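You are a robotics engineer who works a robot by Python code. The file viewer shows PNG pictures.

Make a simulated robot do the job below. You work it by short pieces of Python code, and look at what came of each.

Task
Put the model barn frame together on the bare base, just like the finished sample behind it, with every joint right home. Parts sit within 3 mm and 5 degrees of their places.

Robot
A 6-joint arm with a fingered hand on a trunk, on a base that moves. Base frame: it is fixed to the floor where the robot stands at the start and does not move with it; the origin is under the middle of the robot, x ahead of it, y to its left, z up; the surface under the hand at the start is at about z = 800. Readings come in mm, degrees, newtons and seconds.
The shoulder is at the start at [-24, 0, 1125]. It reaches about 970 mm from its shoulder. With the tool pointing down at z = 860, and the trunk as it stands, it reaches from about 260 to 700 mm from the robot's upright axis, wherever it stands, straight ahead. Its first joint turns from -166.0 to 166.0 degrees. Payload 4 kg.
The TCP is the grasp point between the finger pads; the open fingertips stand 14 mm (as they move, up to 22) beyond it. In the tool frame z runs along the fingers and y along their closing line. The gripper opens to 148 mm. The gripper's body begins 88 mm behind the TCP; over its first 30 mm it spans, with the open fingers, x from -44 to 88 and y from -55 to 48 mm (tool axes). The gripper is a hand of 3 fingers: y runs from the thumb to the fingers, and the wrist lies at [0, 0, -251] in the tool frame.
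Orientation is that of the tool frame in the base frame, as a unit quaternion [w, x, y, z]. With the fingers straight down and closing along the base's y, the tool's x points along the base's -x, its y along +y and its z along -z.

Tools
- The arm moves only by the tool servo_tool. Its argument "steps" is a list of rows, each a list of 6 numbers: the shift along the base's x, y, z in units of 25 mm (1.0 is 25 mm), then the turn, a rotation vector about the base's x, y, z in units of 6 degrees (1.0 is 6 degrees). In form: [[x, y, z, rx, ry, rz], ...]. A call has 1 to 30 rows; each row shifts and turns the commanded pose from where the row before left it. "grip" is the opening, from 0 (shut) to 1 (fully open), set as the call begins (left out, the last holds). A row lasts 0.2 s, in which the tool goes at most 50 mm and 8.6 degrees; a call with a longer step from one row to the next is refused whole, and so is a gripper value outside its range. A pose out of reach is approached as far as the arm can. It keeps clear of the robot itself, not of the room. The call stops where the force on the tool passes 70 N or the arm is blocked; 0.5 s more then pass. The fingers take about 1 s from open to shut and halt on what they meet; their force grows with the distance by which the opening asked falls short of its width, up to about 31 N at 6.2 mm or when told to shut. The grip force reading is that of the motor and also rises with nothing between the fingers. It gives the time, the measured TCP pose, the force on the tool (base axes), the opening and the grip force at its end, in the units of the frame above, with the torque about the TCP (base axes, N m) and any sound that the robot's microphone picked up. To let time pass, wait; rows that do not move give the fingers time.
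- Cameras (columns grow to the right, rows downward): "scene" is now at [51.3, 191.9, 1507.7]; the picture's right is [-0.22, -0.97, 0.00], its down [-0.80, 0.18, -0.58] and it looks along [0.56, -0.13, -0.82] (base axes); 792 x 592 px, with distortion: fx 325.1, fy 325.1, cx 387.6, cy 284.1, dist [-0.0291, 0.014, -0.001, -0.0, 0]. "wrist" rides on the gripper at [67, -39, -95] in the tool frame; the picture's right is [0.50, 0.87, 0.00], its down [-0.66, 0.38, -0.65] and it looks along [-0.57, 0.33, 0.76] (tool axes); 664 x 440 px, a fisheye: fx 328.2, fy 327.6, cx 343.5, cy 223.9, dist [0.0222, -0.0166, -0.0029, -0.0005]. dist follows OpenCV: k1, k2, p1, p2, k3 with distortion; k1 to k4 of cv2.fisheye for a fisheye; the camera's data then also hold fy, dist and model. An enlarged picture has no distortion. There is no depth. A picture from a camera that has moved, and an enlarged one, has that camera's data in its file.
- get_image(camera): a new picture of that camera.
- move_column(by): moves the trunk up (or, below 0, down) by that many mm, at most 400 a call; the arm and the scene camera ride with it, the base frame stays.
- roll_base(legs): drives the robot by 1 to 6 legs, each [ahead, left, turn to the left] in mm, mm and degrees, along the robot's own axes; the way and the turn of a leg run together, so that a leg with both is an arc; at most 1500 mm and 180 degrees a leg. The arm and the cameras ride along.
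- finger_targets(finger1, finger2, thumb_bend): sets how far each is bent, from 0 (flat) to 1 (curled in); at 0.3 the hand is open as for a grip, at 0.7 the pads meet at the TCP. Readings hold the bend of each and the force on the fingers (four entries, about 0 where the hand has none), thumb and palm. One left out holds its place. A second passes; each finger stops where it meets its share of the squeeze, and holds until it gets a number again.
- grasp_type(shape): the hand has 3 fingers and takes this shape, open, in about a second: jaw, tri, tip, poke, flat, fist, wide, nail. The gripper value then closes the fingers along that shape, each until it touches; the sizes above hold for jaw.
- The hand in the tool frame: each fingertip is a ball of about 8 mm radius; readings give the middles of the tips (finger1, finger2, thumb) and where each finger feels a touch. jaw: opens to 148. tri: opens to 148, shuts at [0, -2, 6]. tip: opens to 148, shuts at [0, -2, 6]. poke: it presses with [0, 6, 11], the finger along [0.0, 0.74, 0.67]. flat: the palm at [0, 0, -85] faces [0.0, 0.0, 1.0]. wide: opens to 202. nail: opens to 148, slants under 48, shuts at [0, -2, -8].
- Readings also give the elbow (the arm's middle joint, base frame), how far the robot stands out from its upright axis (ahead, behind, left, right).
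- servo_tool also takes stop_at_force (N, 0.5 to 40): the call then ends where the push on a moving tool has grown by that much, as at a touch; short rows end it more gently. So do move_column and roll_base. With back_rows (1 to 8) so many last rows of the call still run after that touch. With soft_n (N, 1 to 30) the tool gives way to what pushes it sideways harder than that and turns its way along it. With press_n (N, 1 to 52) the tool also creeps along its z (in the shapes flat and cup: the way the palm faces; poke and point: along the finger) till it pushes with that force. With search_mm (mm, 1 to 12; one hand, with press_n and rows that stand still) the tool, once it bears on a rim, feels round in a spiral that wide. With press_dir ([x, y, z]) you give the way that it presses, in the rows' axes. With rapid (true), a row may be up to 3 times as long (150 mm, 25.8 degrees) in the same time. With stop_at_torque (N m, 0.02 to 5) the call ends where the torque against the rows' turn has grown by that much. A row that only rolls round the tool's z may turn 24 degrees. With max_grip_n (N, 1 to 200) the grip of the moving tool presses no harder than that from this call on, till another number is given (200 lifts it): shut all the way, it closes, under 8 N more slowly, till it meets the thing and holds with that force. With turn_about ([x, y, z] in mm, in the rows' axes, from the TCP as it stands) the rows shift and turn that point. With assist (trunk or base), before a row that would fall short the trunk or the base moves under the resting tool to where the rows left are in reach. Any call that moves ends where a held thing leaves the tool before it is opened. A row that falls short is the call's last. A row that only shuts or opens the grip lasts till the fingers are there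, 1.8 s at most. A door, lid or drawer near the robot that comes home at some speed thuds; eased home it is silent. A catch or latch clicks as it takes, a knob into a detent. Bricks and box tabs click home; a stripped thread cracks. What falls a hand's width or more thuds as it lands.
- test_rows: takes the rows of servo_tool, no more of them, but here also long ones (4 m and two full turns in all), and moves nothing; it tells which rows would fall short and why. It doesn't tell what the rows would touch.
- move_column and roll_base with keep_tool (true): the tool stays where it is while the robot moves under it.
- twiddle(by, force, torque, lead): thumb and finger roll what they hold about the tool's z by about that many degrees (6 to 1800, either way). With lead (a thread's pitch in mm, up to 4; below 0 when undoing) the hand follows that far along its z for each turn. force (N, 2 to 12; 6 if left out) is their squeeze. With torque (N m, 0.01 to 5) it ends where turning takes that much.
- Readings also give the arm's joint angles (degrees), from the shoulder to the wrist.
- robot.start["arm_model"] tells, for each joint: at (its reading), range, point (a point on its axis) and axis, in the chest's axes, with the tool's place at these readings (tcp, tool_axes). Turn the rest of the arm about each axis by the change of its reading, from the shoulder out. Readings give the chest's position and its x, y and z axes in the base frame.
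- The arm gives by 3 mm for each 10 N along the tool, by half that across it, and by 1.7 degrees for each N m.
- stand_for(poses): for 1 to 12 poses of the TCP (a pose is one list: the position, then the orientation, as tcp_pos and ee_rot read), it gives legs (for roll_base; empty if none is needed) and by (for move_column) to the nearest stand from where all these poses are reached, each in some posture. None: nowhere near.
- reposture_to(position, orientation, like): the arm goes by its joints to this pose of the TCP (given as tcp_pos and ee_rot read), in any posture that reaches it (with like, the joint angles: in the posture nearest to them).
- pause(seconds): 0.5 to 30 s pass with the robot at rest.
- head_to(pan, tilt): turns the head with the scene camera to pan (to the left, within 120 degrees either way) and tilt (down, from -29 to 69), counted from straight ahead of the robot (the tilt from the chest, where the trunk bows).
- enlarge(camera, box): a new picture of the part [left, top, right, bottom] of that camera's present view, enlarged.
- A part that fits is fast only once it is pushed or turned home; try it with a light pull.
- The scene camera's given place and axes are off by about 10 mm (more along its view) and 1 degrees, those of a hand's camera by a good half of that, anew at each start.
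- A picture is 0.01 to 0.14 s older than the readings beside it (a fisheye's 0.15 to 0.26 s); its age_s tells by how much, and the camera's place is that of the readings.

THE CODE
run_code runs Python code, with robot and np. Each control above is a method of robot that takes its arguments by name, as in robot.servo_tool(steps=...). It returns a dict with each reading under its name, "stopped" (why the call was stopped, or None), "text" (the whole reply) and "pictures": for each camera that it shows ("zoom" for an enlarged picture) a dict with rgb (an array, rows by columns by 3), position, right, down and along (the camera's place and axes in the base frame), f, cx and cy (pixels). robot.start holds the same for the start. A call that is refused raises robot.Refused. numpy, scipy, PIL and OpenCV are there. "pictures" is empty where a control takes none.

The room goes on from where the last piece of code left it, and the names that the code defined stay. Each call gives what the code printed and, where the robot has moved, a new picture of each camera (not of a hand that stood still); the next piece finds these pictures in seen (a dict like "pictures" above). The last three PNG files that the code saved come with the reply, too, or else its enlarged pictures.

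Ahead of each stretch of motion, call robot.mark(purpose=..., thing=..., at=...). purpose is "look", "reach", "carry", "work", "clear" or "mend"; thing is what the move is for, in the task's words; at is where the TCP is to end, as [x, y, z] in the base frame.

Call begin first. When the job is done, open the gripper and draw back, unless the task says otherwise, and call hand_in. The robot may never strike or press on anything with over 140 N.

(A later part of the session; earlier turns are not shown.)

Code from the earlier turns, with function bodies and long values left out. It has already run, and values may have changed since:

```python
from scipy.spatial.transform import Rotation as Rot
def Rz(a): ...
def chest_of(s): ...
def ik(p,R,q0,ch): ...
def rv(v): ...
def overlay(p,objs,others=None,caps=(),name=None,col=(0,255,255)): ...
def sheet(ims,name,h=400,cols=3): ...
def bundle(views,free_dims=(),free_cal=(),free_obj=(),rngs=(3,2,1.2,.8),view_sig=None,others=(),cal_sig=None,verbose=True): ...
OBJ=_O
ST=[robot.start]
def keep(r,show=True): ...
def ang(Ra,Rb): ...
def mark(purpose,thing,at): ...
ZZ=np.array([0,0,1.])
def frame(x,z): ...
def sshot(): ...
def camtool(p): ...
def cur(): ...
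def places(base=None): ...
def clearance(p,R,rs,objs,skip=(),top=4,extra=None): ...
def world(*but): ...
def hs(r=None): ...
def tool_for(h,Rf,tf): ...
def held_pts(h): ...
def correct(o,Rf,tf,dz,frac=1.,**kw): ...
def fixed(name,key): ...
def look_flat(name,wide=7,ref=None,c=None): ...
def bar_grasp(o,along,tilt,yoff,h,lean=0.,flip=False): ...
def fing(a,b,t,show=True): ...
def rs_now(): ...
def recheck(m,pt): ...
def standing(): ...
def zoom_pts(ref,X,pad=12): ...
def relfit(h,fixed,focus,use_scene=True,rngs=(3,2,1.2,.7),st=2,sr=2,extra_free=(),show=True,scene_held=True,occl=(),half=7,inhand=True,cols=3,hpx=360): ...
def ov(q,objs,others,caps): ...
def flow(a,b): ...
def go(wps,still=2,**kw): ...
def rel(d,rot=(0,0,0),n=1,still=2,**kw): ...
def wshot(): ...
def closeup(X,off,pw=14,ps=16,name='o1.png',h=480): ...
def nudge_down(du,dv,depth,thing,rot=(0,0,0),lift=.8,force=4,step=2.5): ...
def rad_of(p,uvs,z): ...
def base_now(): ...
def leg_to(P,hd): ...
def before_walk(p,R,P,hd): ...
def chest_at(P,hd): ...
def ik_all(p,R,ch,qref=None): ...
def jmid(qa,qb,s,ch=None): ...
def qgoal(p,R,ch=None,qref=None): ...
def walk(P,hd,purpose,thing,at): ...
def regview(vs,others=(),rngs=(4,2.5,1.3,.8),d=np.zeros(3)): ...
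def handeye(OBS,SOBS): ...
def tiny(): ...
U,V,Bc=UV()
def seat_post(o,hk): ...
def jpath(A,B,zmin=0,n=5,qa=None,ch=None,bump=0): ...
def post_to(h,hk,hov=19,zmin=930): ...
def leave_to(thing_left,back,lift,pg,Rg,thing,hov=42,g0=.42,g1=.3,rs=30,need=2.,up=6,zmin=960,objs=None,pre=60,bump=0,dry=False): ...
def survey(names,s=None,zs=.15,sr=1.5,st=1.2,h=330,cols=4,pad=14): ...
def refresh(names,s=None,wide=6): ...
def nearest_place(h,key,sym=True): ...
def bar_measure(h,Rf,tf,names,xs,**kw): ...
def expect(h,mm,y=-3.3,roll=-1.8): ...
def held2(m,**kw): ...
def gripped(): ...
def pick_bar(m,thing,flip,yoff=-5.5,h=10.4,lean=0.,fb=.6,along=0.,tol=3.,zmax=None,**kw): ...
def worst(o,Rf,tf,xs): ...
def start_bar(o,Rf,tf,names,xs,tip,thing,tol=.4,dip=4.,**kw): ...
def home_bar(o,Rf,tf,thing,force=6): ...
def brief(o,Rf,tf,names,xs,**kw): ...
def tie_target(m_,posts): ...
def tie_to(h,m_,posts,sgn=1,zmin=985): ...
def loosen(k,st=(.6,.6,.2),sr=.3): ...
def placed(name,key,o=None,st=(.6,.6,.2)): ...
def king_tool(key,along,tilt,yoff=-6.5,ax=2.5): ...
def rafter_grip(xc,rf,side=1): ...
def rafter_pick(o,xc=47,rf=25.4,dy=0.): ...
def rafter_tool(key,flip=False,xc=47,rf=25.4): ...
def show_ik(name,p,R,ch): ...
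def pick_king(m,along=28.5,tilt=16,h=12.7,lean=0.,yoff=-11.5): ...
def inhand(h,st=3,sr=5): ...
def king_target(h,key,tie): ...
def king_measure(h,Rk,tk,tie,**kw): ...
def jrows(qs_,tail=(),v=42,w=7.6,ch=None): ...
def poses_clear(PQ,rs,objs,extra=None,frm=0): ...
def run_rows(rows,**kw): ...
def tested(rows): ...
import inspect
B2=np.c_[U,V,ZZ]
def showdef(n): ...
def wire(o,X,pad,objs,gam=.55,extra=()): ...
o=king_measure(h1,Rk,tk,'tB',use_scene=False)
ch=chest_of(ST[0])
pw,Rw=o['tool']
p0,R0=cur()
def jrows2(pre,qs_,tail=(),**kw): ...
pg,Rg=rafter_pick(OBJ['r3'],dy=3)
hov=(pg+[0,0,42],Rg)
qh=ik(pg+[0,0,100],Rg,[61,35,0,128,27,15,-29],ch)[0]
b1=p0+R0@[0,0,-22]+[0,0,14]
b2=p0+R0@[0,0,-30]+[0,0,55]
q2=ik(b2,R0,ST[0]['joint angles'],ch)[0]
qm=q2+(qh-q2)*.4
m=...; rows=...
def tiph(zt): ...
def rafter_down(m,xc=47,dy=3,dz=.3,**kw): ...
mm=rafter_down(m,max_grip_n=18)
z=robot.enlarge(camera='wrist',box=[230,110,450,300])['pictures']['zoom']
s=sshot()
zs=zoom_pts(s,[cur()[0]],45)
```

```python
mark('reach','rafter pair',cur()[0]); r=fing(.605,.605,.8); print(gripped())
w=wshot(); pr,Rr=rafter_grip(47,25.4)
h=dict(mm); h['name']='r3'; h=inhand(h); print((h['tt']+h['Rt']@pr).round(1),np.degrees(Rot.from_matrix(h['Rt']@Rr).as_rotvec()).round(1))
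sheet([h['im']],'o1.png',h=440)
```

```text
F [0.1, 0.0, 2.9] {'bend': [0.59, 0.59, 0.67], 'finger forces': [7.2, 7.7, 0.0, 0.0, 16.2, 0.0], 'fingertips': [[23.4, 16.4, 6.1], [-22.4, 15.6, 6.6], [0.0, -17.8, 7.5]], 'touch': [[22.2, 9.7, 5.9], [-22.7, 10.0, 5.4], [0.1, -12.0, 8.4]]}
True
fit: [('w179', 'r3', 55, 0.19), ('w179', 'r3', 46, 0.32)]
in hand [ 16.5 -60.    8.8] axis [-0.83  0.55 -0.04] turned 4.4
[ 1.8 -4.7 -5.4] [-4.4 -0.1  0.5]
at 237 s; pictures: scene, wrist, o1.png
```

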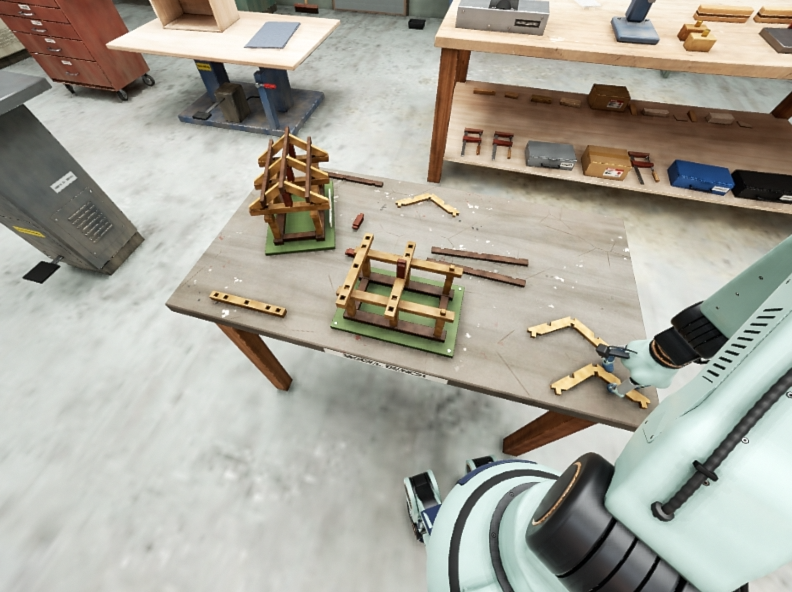

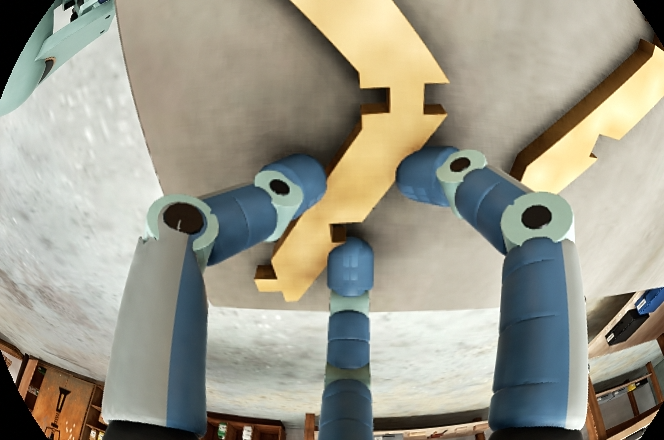

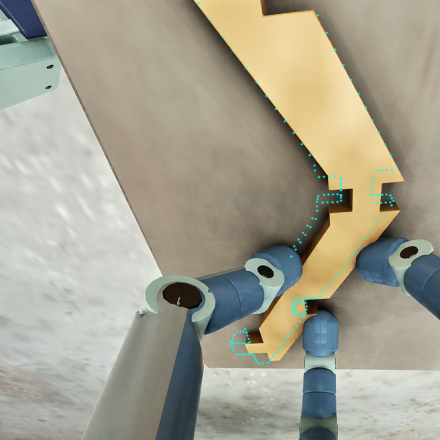

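```python
def raf_inhand(h,dy=0,st=3,sr=4,rngs=(4,3,2,1.2,.7)):
    w=wshot(); p,R=camtool(w); o=dict(h); o['tt']=h['tt']+[0,dy,0]; o['R']=R@h['Rt']; o['t']=p+R@o['tt']; o['c']=[47,30,0]; o.pop('xyw',None)
    o['prior']=(o['R'].copy(),o['t'].copy(),st,np.full(3,sr)); z=zoom_pts(w,[o['t']+o['R']@np.array(x,float) for x in([100,0,0],[0,72,0],[-10,40,0])],12)
    vs=[(w,[o])]+([(z,[o])] if z is not None else [])
    bundle(vs,free_obj=[o],rngs=rngs); o['Rt']=R.T@o['R']; o['tt']=(o['t']-p)@R; o.pop('off',None)
    pr,Rr=rafter_grip(47,25.4); print('grip point in tool',(o['tt']+o['Rt']@pr).round(1),'turn',np.degrees(Rot.from_matrix(o['Rt']@Rr).as_rotvec()).round(1))
    o['ims']=[overlay(v[0],[o],caps=w['caps']) for v in vs]; return o
h=dict(mm); h['name']='r3'; h=raf_inhand(h,dy=7.5); sheet(h['ims'],'o1.png',h=440)
Rf,tf=places()['rafterM']['R'],places()['rafterM']['t']
print(OBJ['tB']['t']@B2,OBJ['k3']['t']@B2,tf@B2)
```

```text
fit: [('w180', 'r3', 109, 0.14), ('w180', 'r3', 144, 0.07)]
grip point in tool [-0.4  3.5  0.5] turn [ 0.   0.1 -0.2]
[ 404.16 -137.    930.09] [ 404.27 -136.85  938.65] [ 402.99 -137.08  938.62]
at 237 s; pictures: o1.png
```

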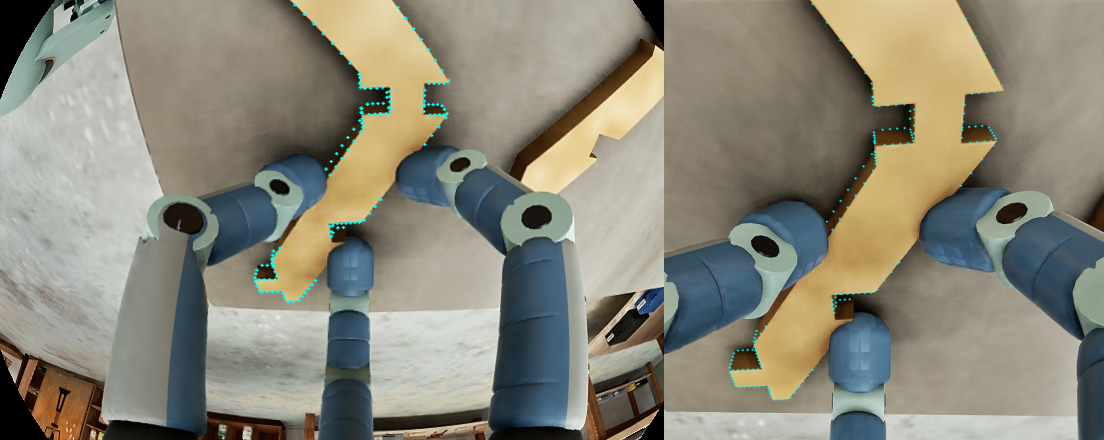

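```python
def rafter_target(key,tie,flip=False):
    q=places()[key]; T=OBJ[tie]; tf=np.r_[T['t'][:2],q['t'][2]]; Rf=Rz((np.degrees(np.arctan2(T['R'][1,0],T['R'][0,0]))-OBJ['base']['xyw'][2]+90)%180-90)@q['R']
    return (Rf@rv([0,180,0]) if flip else Rf),tf
Rf,tf=rafter_target('rafterM','tB'); pi_,Ri=tool_for(h,Rf,tf); ch=chest_of(ST[0]); show_ik('goal',pi_,Ri,ch)
print(clearance(pi_,Ri,rs_now(),world('r3'),top=6)); print(clearance(pi_,Ri,[33,33,26],world('r3'),top=6))
p0,R0=cur(); qa=ik(p0+[0,0,60],R0,ST[0]['joint angles'],ch)[0]; qb=ik(pi_+[0,0,50]-V*25,Ri,[23,48,0,114,96,92,-134],ch)[0]; print(qa.round(),qb.round())
for dq1 in (0,-6,-12):
    qm=(qa+qb)/2; qm[1]+=dq1
    rows,PQ,qq=jrows([qa,qm,qb],[(pi_+[0,0,24],Ri)]); print(dq1,len(rows),PQ[0][:,2].max().round(),poses_clear(PQ,rs_now(),world('r3'),held_pts(h),frm=8))
mark('carry','rafter pair',pi_); r=rel([0,0,25],n=3,show=False); print(r['force'],gripped()); hs()
h=raf_inhand(h); sheet(h['ims'],'o1.png',h=440)
```

```text
goal [ 445. -147.] [([23, 48, 114, 96, 92, -135], 23), ([23, 48, 114, -84, -92, 45], 23)]
[('tB', (6.8, 'thd')), ('k3', (10.3, 'thd')), ('pC', (10.5, 'palm')), ('l1', (11.8, 'palm')), ('pD', (26.3, 'thd')), ('pF', (29.4, 'cam'))]
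[('tB', (1.5, 'thd')), ('k3', (6.2, 'thd')), ('pC', (10.5, 'palm')), ('l1', (11.8, 'palm')), ('pD', (26.2, 'thd')), ('pF', (29.4, 'cam'))]
[ 61.  26.   0. 128.  17.  23. -20.] [  26.   41.    0.  117.   93.   93. -130.]
0 21 1015.0 [('l1', (-6.8, 'held', '101/122')), ('pC', (-4.3, 'held', '98/122')), ('k3', (11.9, 'thd', '122/122')), ('tB', (16.0, 'held', '122/122'))]
-6 21 1018.0 [('l1', (-5.9, 'held', '92/122')), ('pC', (-3.5, 'held', '96/122')), ('k3', (11.9, 'thd', '122/122')), ('tB', (16.0, 'held', '122/122'))]
-12 20 1020.0 [('pC', (2.8, 'held', '95/122')), ('l1', (7.2, 'held', '91/122')), ('k3', (11.9, 'thd', '122/122')), ('tB', (16.0, 'held', '122/122'))]
[0.1, 0.3, -0.1] True
{'bend': [0.6, 0.6, 0.66], 'finger forces': [7.0, 7.5, 0.0, 0.1, 14.6, 0.0], 'fingertips': [[22.5, 14.0, 4.6], [-23.3, 13.9, 6.2], [0.1, -17.6, 7.6]], 'touch': [[22.4, 8.9, 5.7], [-22.4, 8.3, 5.8], [0.4, -13.3, 7.7]]}
fit: [('w181', 'r3', 103, 0.16), ('w181', 'r3', 140, 0.06)]
grip point in tool [-0.5  0.9  0.4] turn [-5.   0.5  0. ]
at 239 s; pictures: scene, wrist, o1.png
```

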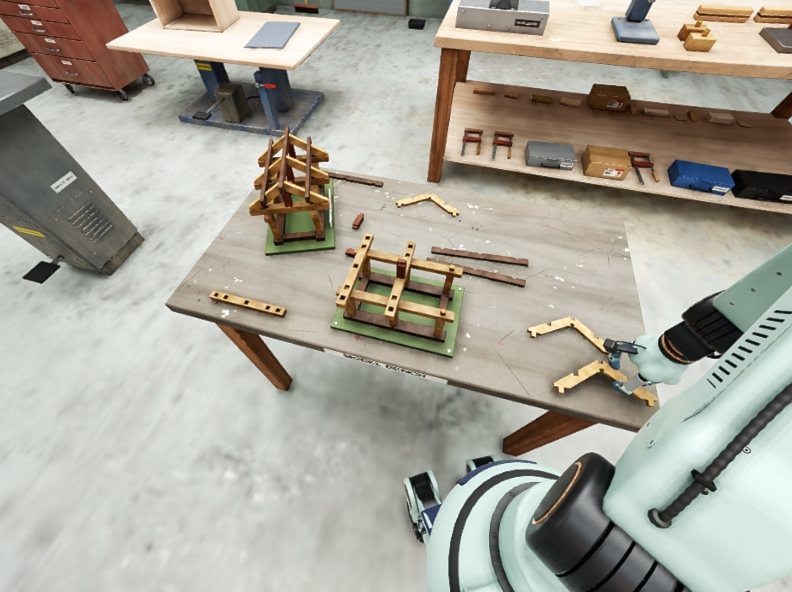

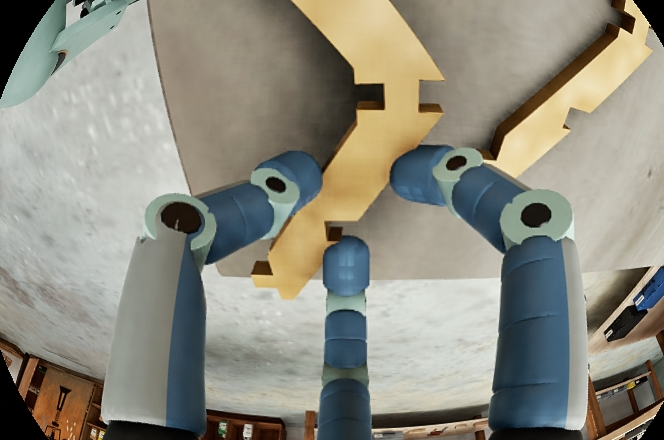

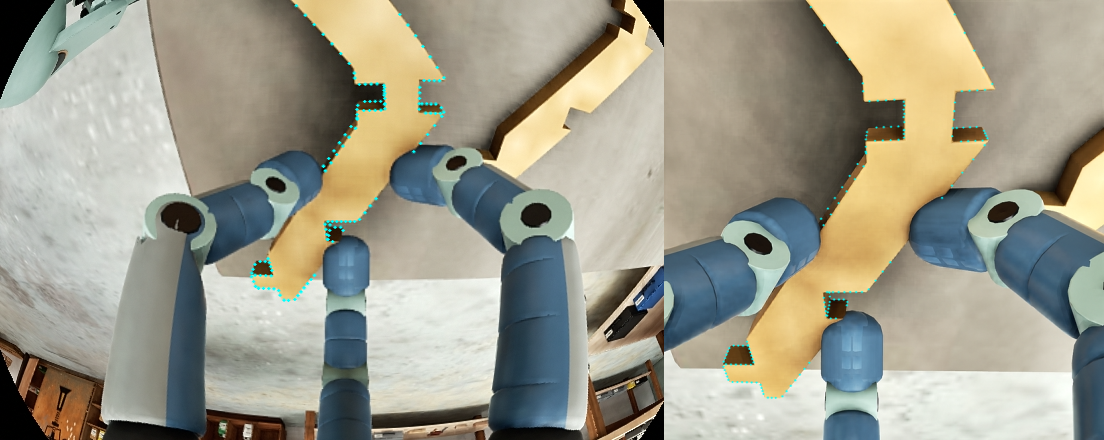

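```python
pi_,Ri=tool_for(h,Rf,tf); show_ik('goal',pi_,Ri,ch); print((Ri.T@B2).round(2))
print(clearance(pi_,Ri,rs_now(),world('r3'),top=6)); print(clearance(pi_,Ri,[33,33,24],world('r3'),top=6))
p0,R0=cur(); qa=ik(p0+[0,0,45],R0,ST[0]['joint angles'],ch)[0]; qb=ik(pi_+[0,0,62]-V*25,Ri,[23,48,0,114,96,92,-134],ch)[0]; print(qa.round(),qb.round())
for f,dq1,dq3 in ((.5,-8,0),(.5,-12,0),(.6,-10,-4),(.6,-14,0),(.7,-10,0)):
    qm=qa+(qb-qa)*f; qm[1]+=dq1; qm[3]+=dq3
    rows,PQ,qq=jrows([qa,qm,qb],[(pi_+[0,0,24],Ri)],v=36,w=6.5); print(f,dq1,len(rows),PQ[0][:,2].max().round(),poses_clear(PQ,rs_now(),world('r3'),held_pts(h),frm=3))
tiny()
```

```text
goal [ 447. -147.] [([23, 46, 113, 93, 88, -131], 27), ([23, 46, 113, -87, -88, 49], 27)]
[[-0.83  0.01  0.56]
 [ 0.56  0.09  0.82]
 [-0.04  1.   -0.08]]
[('tB', (10.4, 'thd')), ('k3', (12.4, 'thd')), ('pC', (19.0, 'palm')), ('l1', (23.1, 'palm')), ('pD', (27.3, 'thd')), ('pF', (40.5, 'cam'))]
[('tB', (6.1, 'thd')), ('k3', (9.5, 'thd')), ('pC', (19.0, 'palm')), ('l1', (23.1, 'palm')), ('pD', (26.7, 'thtip')), ('pF', (40.5, 'cam'))]
[ 62.  25.   0. 128.  17.  24. -19.] [  26.   37.    0.  116.   89.   89. -126.]
0.5 -8 23 1032.0 [('pC', (5.0, 'held', '92/117')), ('l1', (7.9, 'held', '88/117')), ('k3', (14.3, 'thd', '117/117')), ('tB', (16.4, 'held', '117/117'))]
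0.5 -12 23 1034.0 [('k3', (14.3, 'thd', '117/117')), ('tB', (16.4, 'held', '117/117')), ('pC', (16.5, 'held', '91/117')), ('l1', (21.3, 'held', '87/117'))]
0.6 -10 23 1035.0 [('k3', (14.3, 'thd', '117/117')), ('tB', (16.4, 'held', '117/117')), ('pC', (28.3, 'held', '91/117')), ('pE', (28.6, 'held', '117/117'))]
0.6 -14 23 1037.0 [('k3', (14.3, 'thd', '117/117')), ('tB', (16.4, 'held', '117/117')), ('pE', (28.6, 'held', '117/117')), ('pD', (30.4, 'held', '117/117'))]
0.7 -10 23 1036.0 [('k3', (14.3, 'thd', '117/117')), ('tB', (16.4, 'held', '117/117')), ('pE', (28.6, 'held', '117/117')), ('pD', (30.4, 'held', '117/117'))]
at 239 s; pictures: o1.png
```

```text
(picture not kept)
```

```python
qm=qa+(qb-qa)*.6; qm[1]+=-13
rows,PQ,qq=jrows([qa,qm,qb],[(pi_+[0,0,24],Ri)],v=36,w=6.5); c=poses_clear(PQ,rs_now(),world('r3'),held_pts(h),frm=3); print(c)
def rafter_measure(h,Rf,tf,names,**kw):
    xs=(88,-88); focus=[[tf+Rf@[x,0,0],tf+Rf@[x,20,0]] for x in xs]+[[tf+Rf@[0,45,0],tf+Rf@[0,70,0]]]
    o=relfit(h,['base']+names,focus,occl=standing(),**kw)
    for nm,pt in (('grip-side tenon',(88,-12,0)),('other tenon',(-88,-12,0)),('slot',(0,44,0))):
        d=((tf+Rf@np.array(pt,float))-(o['t']+o['R']@np.array(pt,float)))@B2; print('  ',nm,d.round(2),end='')
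    print('  turn',(np.degrees(Rot.from_matrix(Rf@o['R'].T).as_rotvec())@B2).round(2)); return o
if tested(rows) and c[0][1][0]>8:
    mark('carry','rafter pair',pi_); r=run_rows(rows); print(gripped()); hs()
    h=raf_inhand(h)
    o=rafter_measure(h,Rf,tf,['tB','k3','l1','l2','tC'],inhand=False,half=5)
```

```text
[('k3', (14.3, 'thd', '117/117')), ('tB', (16.4, 'held', '117/117')), ('pE', (28.6, 'held', '117/117')), ('pC', (30.1, 'held', '91/117'))]
23 rows: every row is in reach
F [0.0, 0.2, 0.0] ff [6.7, 7.4, 0.1, 0.1, 14.6, 0.1] None q [23.0, 42.2, 0.0, 114.4, 92.6, 87.7, -128.9] t 243.7
True
{'bend': [0.6, 0.6, 0.66], 'finger forces': [6.7, 7.4, 0.1, 0.1, 14.6, 0.1], 'fingertips': [[22.5, 14.0, 4.6], [-23.3, 13.9, 6.2], [-0.2, -19.2, 8.4]], 'touch': [[22.6, 7.9, 6.0], [-23.3, 9.1, 7.4], [-1.1, -13.3, 8.3]]}
fit: [('w182', 'r3', 102, 0.15), ('w182', 'r3', 140, 0.08)]
grip point in tool [-0.6  0.8  0.7] turn [-5.2  0.7 -0.2]
res [(61, 0.05), (54, 0.13), (99, 0.21), (88, 0.24), (30, 0.13), (95, 0.31), (104, 0.16), (88, 0.1), (31, 0.14), (40, 0.18), (82, 0.12), (184, 0.13), (107, 0.08), (99, 0.08), (144, 0.13), (100, 0.2), (48, 0.04), (67, 0.08), (71, 0.13), (49, 0.09), (696, 0.18), (114, 0.08), (46, 0.19), (65, 0.23), (180, 0.18), (151, 0.08), (132, 0.36), (77, 0.28), (71, 0.49), (38, 0.1), (51, 0.4)] off [ 1.5 -0.7 -0.3] in hand [ 13.4 -54.3  16.3] moved [-0.1  0.   0.8] 0.6
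   grip-side tenon [  0.47   1.08 -25.61]   other tenon [  0.47   0.44 -24.8 ]   slot [  0.73   1.27 -25.2 ]  turn [-0.52  0.27  0.21]
at 244 s; pictures: scene, wrist, o1.png
```

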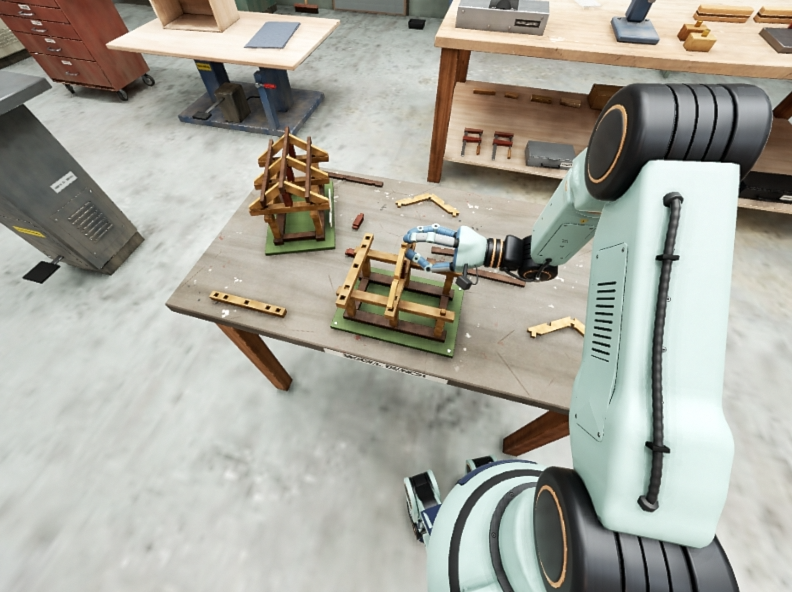

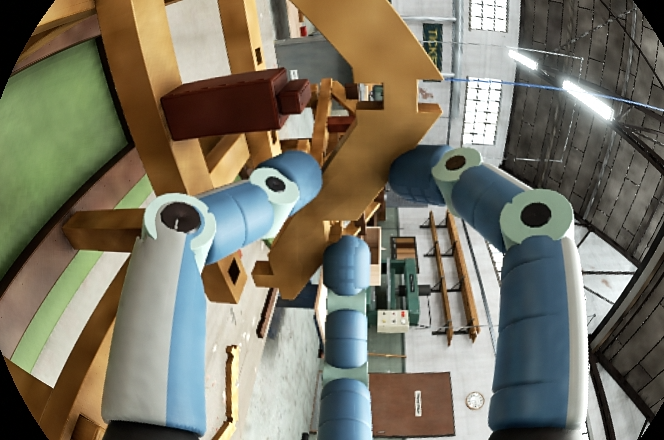

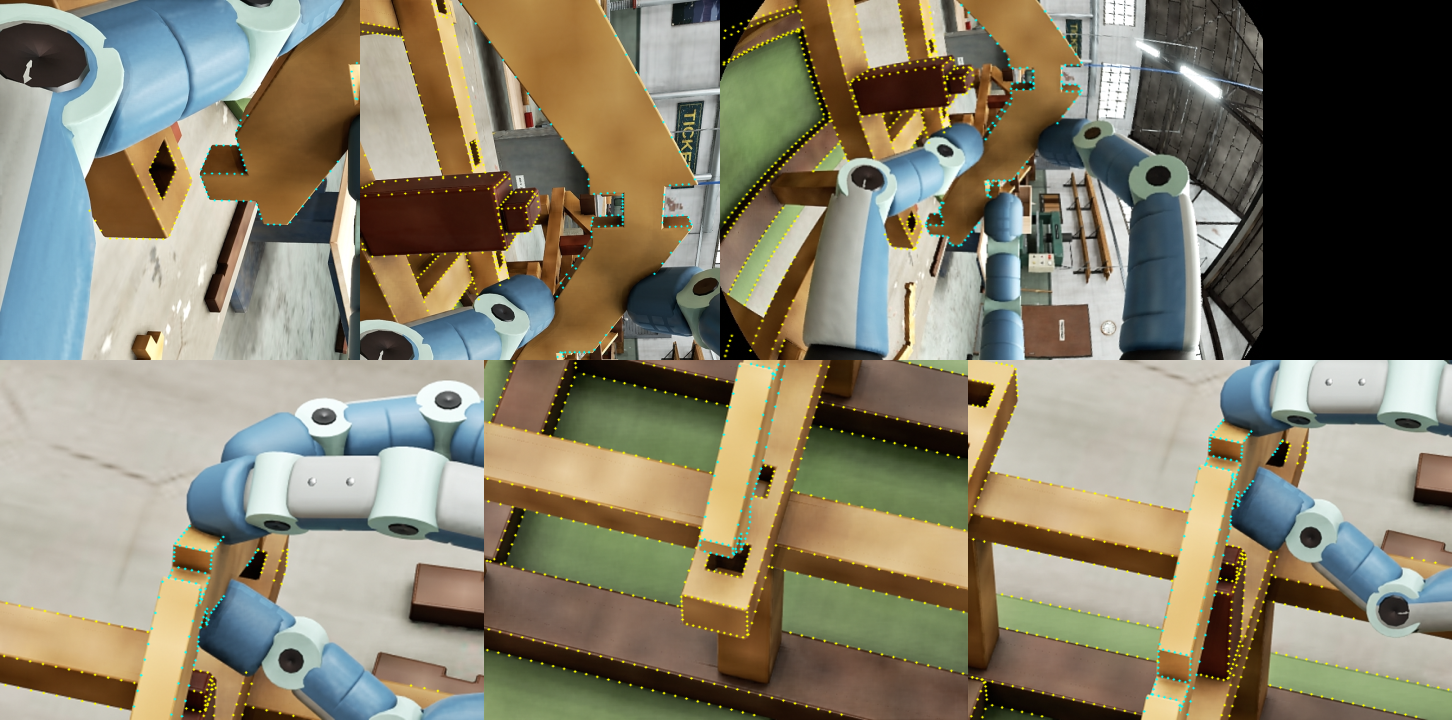

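```python
mark('carry','rafter pair',pi_); r=correct(o,Rf,tf,14.5,show=False); print(r['force'],r['finger forces'])
h.update(Rt=o['Rt'],tt=o['tt'],off=o['off'])
o=rafter_measure(h,Rf,tf,['tB','k3','l1','l2','tC'],inhand=False,half=3,extra_free=('tB','k3'))
Rf2,tf2=rafter_target('rafterM','tB'); print('tie moved',((tf2-tf)@B2).round(2),ang(Rf2,Rf),'king',((OBJ['k3']['t']+OBJ['k3']['R']@[48,0,0]-tf2)@B2).round(2))
```

```text
move [  0.32   1.52 -10.8 ] [-0.57  0.11  0.21]
[-0.3, -0.1, -0.9] [6.8, 7.4, 0.1, 0.1, 14.6, 0.0]
res [(73, 0.09), (42, 0.15), (103, 0.08), (84, 0.14), (71, 0.15), (103, 0.22), (82, 0.15), (37, 0.17), (45, 0.09), (98, 0.12), (185, 0.16), (107, 0.08), (99, 0.08), (128, 0.14), (99, 0.08), (38, 0.07), (73, 0.11), (70, 0.11), (49, 0.12), (686, 0.19), (110, 0.08), (50, 0.22), (61, 0.16), (180, 0.11), (151, 0.08), (165, 0.34), (71, 0.17), (74, 0.12), (47, 0.42)] off [ 1.6  1.6 -0.6] in hand [ 13.5 -54.3  15.7] moved [ 0.1  0.1 -0.6] 0.4
   grip-side tenon [  0.11   0.89 -13.85]   other tenon [  0.11   0.49 -12.68]   slot [  0.48   0.8  -13.26]  turn [-0.11  0.38  0.13]
tie moved [-0.54  0.16  0.  ] 0.03506260856018199 king [-0.23  0.06 48.77]
at 245 s; pictures: scene, wrist, o1.png
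```

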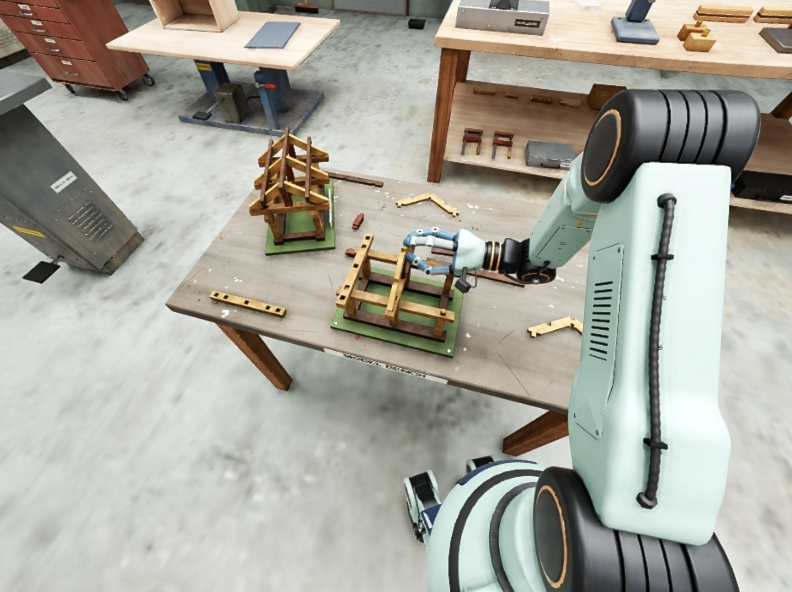

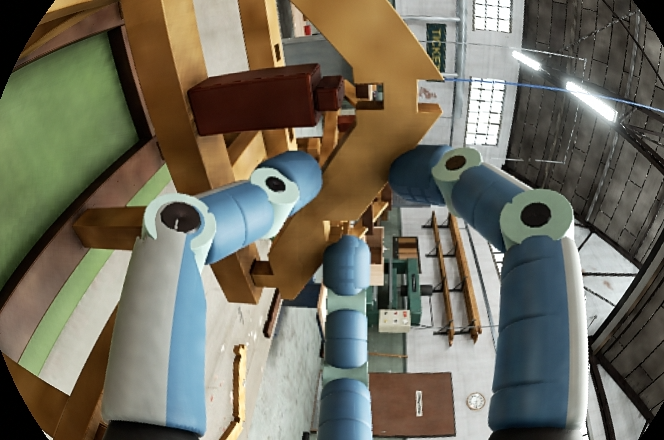

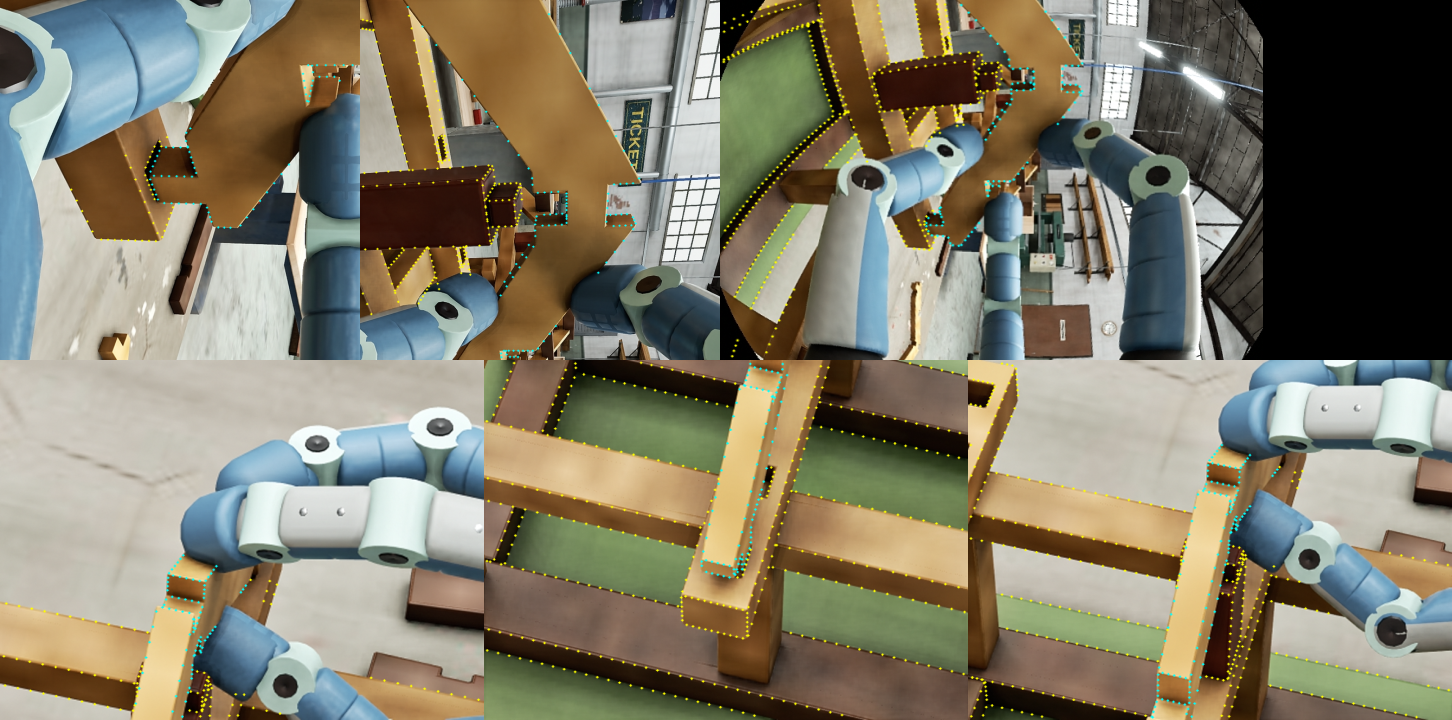

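```python
Rf,tf=Rf2,tf2
def rafter_start(o,Rf,tf,dip=4.,thing='rafter pair',tip=12.):
    pw,Rt=o['tool']; Rn_=Rf@o['Rt'].T; dp=tf-Rn_@o['tt']-pw; dr=np.degrees(Rot.from_matrix(Rn_@Rt.T).as_rotvec()); dz=-dp[2]-tip+dip
    print('side',(dp@B2).round(2),'turn',(dr@B2).round(2))
    mark('work',thing,cur()[0]+dp); rows=[list(np.r_[dp[:2],0]/25)+list(dr/6),[0.]*6]+[[0,0,-dz/75,0,0,0]]*3+[[0.]*6]*2
    r=keep(robot.servo_tool(steps=rows,stop_at_force=2.5),False); print(r['force'],r['wrist_torque'],r['finger forces'],r['stopped']); return r
rafter_start(o,Rf,tf)
h.update(Rt=o['Rt'],tt=o['tt'],off=o['off'])
o=rafter_measure(h,Rf,tf,['tB','k3','l1','l2','tC'],inhand=True,half=3)
```

```text
side [ -0.06   1.07 -13.52] turn [-0.11  0.38  0.17]
[-0.6, 0.9, -0.4] [0.02, -0.01, 0.03] [6.8, 7.4, 0.0, 0.0, 14.7, 0.0] None
res [(59, 0.08), (45, 0.12), (93, 0.1), (78, 0.1), (80, 0.3), (94, 0.17), (79, 0.13), (40, 0.17), (44, 0.14), (89, 0.14), (174, 0.15), (105, 0.06), (96, 0.1), (130, 0.1), (103, 0.16), (39, 0.08), (73, 0.13), (69, 0.17), (57, 0.15), (647, 0.17), (110, 0.11), (49, 0.28), (51, 0.26), (180, 0.13), (152, 0.23), (165, 0.73), (76, 0.19), (72, 0.18), (47, 0.43)] off [ 0.5  3.1 -0.7] in hand [ 13.7 -54.5  15.7] moved [ 0.1 -0.2 -0. ] 0.3
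   grip-side tenon [-0.32  0.38 -8.31]   other tenon [-0.32 -0.01 -8.37]   slot [-0.34  0.46 -8.34]  turn [-0.28 -0.02  0.12]
at 246 s; pictures: scene, wrist, o1.png
```

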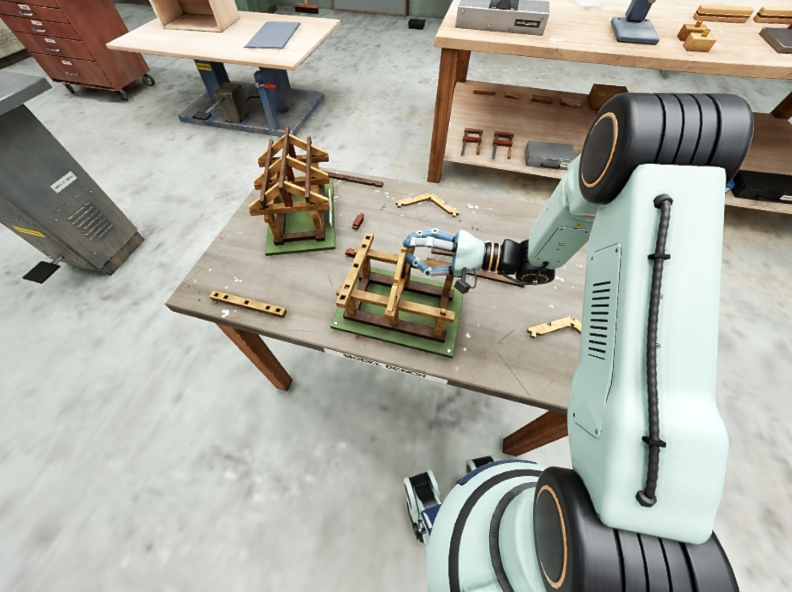

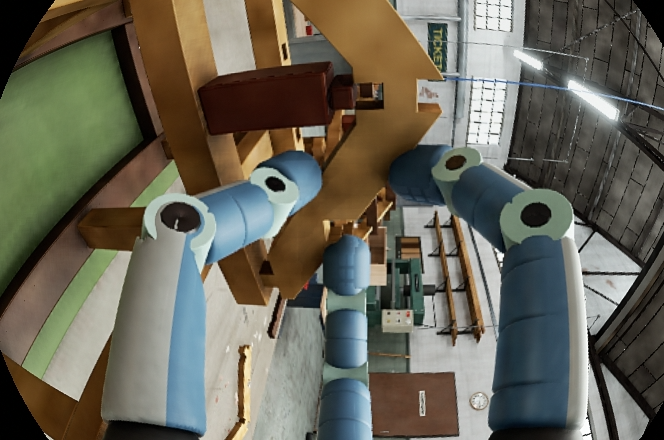

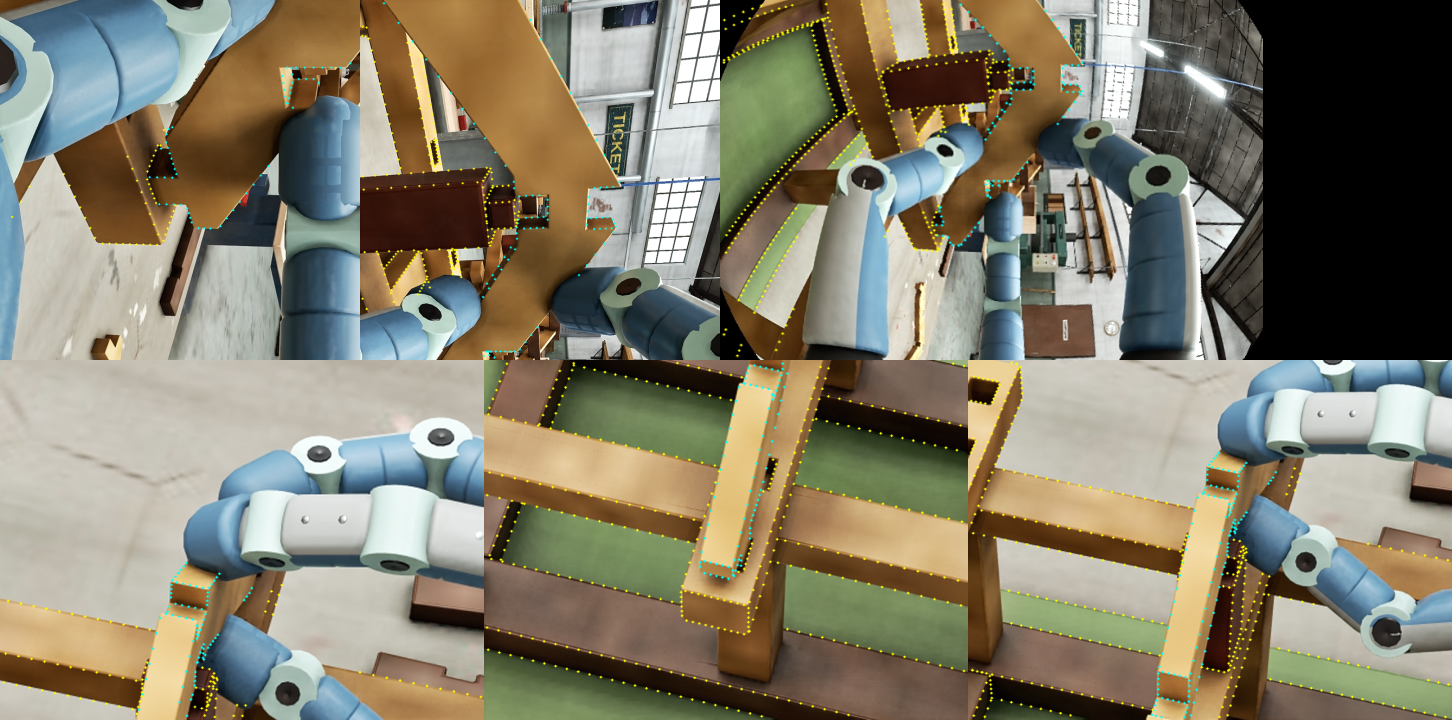

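```python
def rafter_home(o,Rf,tf,du=0,dv=0,force=4,thing='rafter pair'):
    gap=(o['t']-tf)[2]; mark('work',thing,cur()[0]-ZZ*gap); p0=cur()[0]; n=int(np.ceil((gap+3.5)/3))
    rows=[list((U*du+V*dv)/25)+[0,0,0]]*(1 if abs(du)+abs(dv)>.15 else 0)+[[0,0,-(gap+3.5)/n/25,0,0,0]]*n
    r=keep(robot.servo_tool(steps=rows,stop_at_force=force),False); print('down',round(p0[2]-cur()[0][2],1),'of',round(gap,1),r['force'],r['finger forces'],r['stopped'] and r['stopped'][:20]); return r
rafter_home(o,Rf,tf,du=-.45,dv=.2)
h.update(Rt=o['Rt'],tt=o['tt'],off=o['off'])
o=rafter_measure(h,Rf,tf,['tB','k3','l1','l2','tC'],inhand=True,half=3)
```

```text
down 6.9 of 8.3 [-0.9, 0.3, 1.8] [7.0, 8.0, 0.1, 0.0, 14.1, 0.0] stopped in row 5: th
res [(49, 0.07), (35, 0.07), (90, 0.1), (61, 0.15), (70, 0.3), (82, 0.2), (72, 0.15), (40, 0.2), (46, 0.1), (90, 0.18), (173, 0.15), (106, 0.07), (96, 0.09), (106, 0.16), (94, 0.13), (31, 0.1), (74, 0.13), (72, 0.13), (48, 0.12), (680, 0.19), (108, 0.14), (49, 0.26), (49, 0.14), (180, 0.12), (152, 0.14), (195, 0.37), (63, 0.18), (64, 0.11), (47, 0.39)] off [ 0.7  0.1 -1.6] in hand [ 13.7 -54.3  15.4] moved [ 0.1  0.2 -0.4] 0.4
   grip-side tenon [-0.46  0.09 -1.28]   other tenon [-0.47 -0.28 -0.17]   slot [-0.11 -0.04 -0.72]  turn [-0.06  0.36  0.12]
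at 248 s; pictures: scene, wrist, o1.png
```

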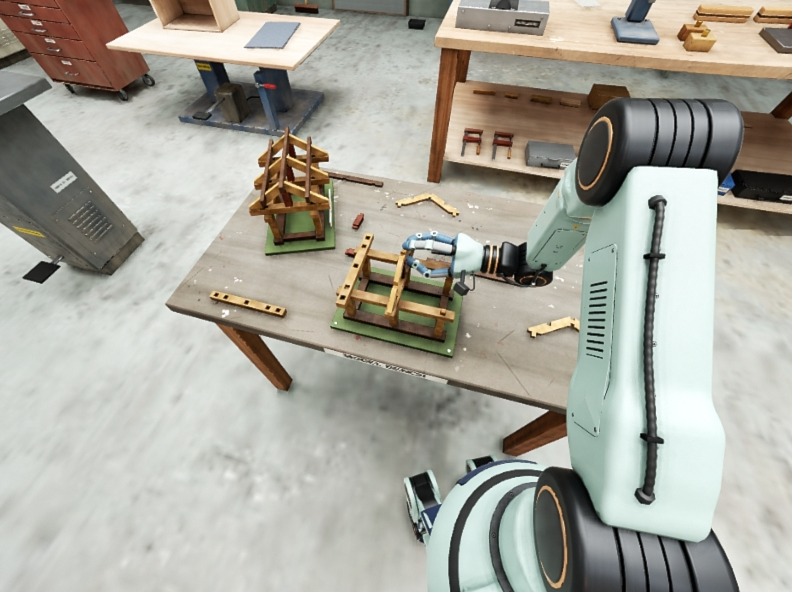

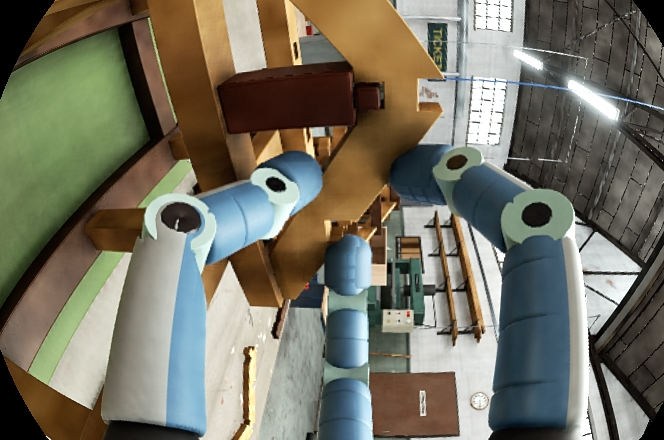

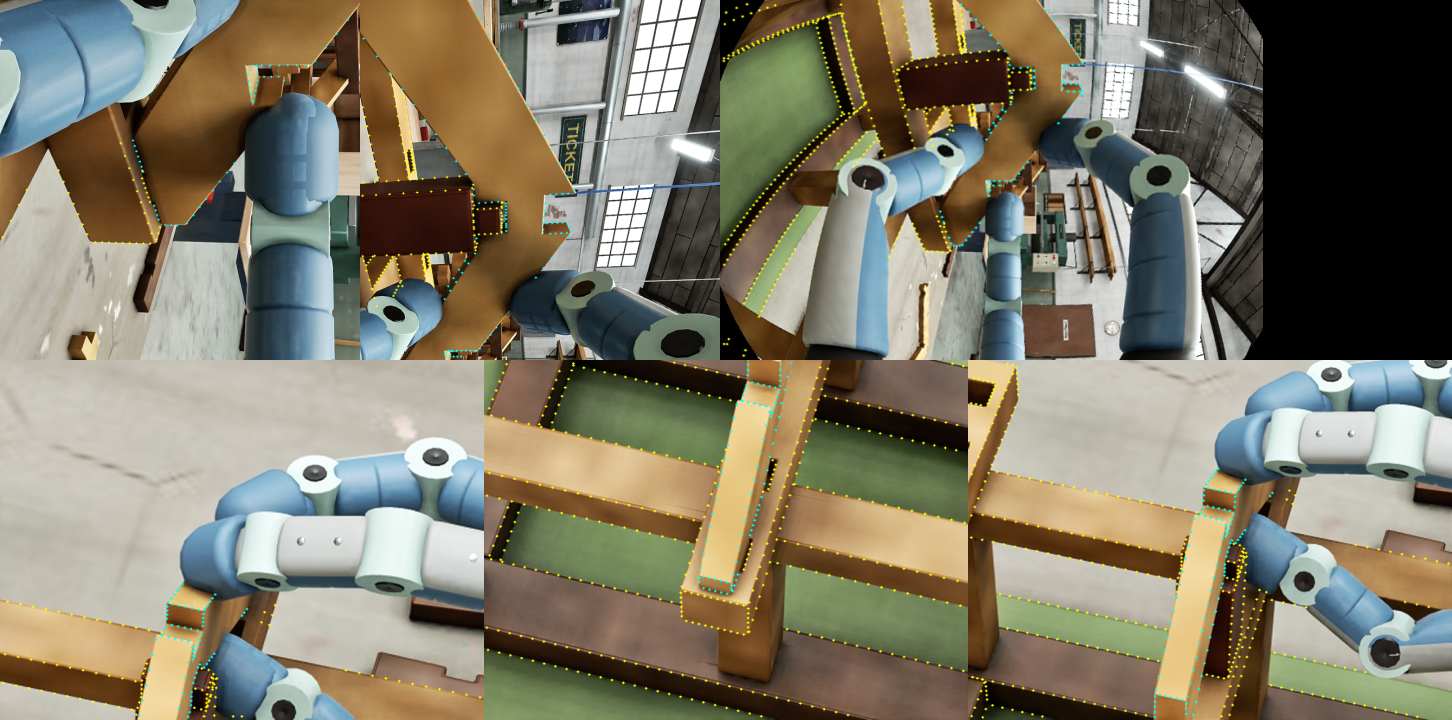

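```python
o_r3=o
def placed2(name,key,o):
    fixed(name,key); OBJ[name]['R']=min([OBJ[name]['R']@rv(r) for r in([0,0,0],[0,180,0])],key=lambda R:ang(R,o['R'])); OBJ[name]['t']=np.r_[o['t'][:2],OBJ[name]['t'][2]]; loosen(name,(.6,.6,.2))
placed2('r3','rafterM',o)
showdef('tie_target'); showdef('bar_grasp'); showdef('leg_to')
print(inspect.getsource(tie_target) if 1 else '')
for P_,hd in (((20,150),7),((40,120),7)):
    P=P_[0]*U+P_[1]*V; c2=chest_at(P,hd); print('stand',P_,hd)
    for fl in (True,False):
        pg,Rg=bar_grasp(OBJ['tA'],0,0,-5.5,11.2,flip=fl); show_ik(' tA %s'%fl,pg,Rg,c2); print('    x',(Rg[:,0]@B2).round(2))
    q=places()['tieR']
    for s in (1,-1): show_ik(' tieR',q['t'],frame(U*s,-ZZ),c2)
    for k in ('k2','k1'):
        pg,Rg=bar_grasp(OBJ[k],28.5,14,-11.5,12.7); show_ik(' '+k,pg,Rg,c2); print('    x',(Rg[:,0]@B2).round(2),clearance(pg,Rg,[12.6,12.6,34],world(k)))
    for k in ('kingL','kingR'): show_ik(' '+k,*king_tool(k,28.5,14),c2)
tiny()
```

```text
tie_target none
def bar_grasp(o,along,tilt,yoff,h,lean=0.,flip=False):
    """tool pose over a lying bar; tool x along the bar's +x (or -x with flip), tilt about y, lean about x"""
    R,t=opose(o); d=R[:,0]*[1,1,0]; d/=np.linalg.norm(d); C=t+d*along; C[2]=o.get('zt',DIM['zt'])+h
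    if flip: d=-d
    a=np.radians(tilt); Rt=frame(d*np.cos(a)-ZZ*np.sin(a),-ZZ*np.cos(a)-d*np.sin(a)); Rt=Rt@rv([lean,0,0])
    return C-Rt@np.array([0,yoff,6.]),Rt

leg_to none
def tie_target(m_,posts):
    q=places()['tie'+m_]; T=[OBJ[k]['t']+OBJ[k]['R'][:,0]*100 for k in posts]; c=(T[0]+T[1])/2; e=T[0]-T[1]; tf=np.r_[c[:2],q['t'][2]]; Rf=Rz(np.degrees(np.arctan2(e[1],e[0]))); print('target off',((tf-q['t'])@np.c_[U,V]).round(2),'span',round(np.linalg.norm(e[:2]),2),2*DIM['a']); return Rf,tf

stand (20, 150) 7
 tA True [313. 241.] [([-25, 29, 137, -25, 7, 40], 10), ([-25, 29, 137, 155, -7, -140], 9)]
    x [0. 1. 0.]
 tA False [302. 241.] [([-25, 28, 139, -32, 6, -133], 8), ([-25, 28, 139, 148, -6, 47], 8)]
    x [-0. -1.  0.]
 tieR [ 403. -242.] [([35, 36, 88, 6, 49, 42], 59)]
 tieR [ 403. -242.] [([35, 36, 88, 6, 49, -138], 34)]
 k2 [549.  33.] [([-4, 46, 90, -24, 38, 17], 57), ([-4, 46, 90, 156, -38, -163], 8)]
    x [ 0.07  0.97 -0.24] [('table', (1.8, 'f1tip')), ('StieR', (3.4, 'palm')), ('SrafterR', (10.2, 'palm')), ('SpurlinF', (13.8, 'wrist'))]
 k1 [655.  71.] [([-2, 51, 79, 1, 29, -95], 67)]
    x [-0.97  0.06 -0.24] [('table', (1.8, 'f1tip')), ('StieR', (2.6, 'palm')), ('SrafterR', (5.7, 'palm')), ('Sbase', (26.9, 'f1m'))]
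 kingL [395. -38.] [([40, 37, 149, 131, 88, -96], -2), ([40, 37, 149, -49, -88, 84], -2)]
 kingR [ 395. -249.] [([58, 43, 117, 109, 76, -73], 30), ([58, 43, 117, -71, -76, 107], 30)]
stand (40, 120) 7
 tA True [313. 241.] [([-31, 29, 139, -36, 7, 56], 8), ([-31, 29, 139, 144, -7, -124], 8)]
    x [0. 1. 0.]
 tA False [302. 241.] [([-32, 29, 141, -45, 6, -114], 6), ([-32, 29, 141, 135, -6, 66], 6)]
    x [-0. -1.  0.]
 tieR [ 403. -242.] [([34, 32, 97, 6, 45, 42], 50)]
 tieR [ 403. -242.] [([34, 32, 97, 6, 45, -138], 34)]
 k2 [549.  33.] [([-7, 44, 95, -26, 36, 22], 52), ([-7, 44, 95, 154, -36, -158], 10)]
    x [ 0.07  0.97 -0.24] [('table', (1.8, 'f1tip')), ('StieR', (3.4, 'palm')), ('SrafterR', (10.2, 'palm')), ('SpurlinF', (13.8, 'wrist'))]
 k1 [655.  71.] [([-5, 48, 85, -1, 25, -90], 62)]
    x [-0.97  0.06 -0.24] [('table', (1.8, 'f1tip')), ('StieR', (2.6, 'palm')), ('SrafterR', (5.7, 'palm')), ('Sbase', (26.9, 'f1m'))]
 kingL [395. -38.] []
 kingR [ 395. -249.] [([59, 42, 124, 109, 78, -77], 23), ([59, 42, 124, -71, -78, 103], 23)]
at 248 s; pictures: o1.png
```

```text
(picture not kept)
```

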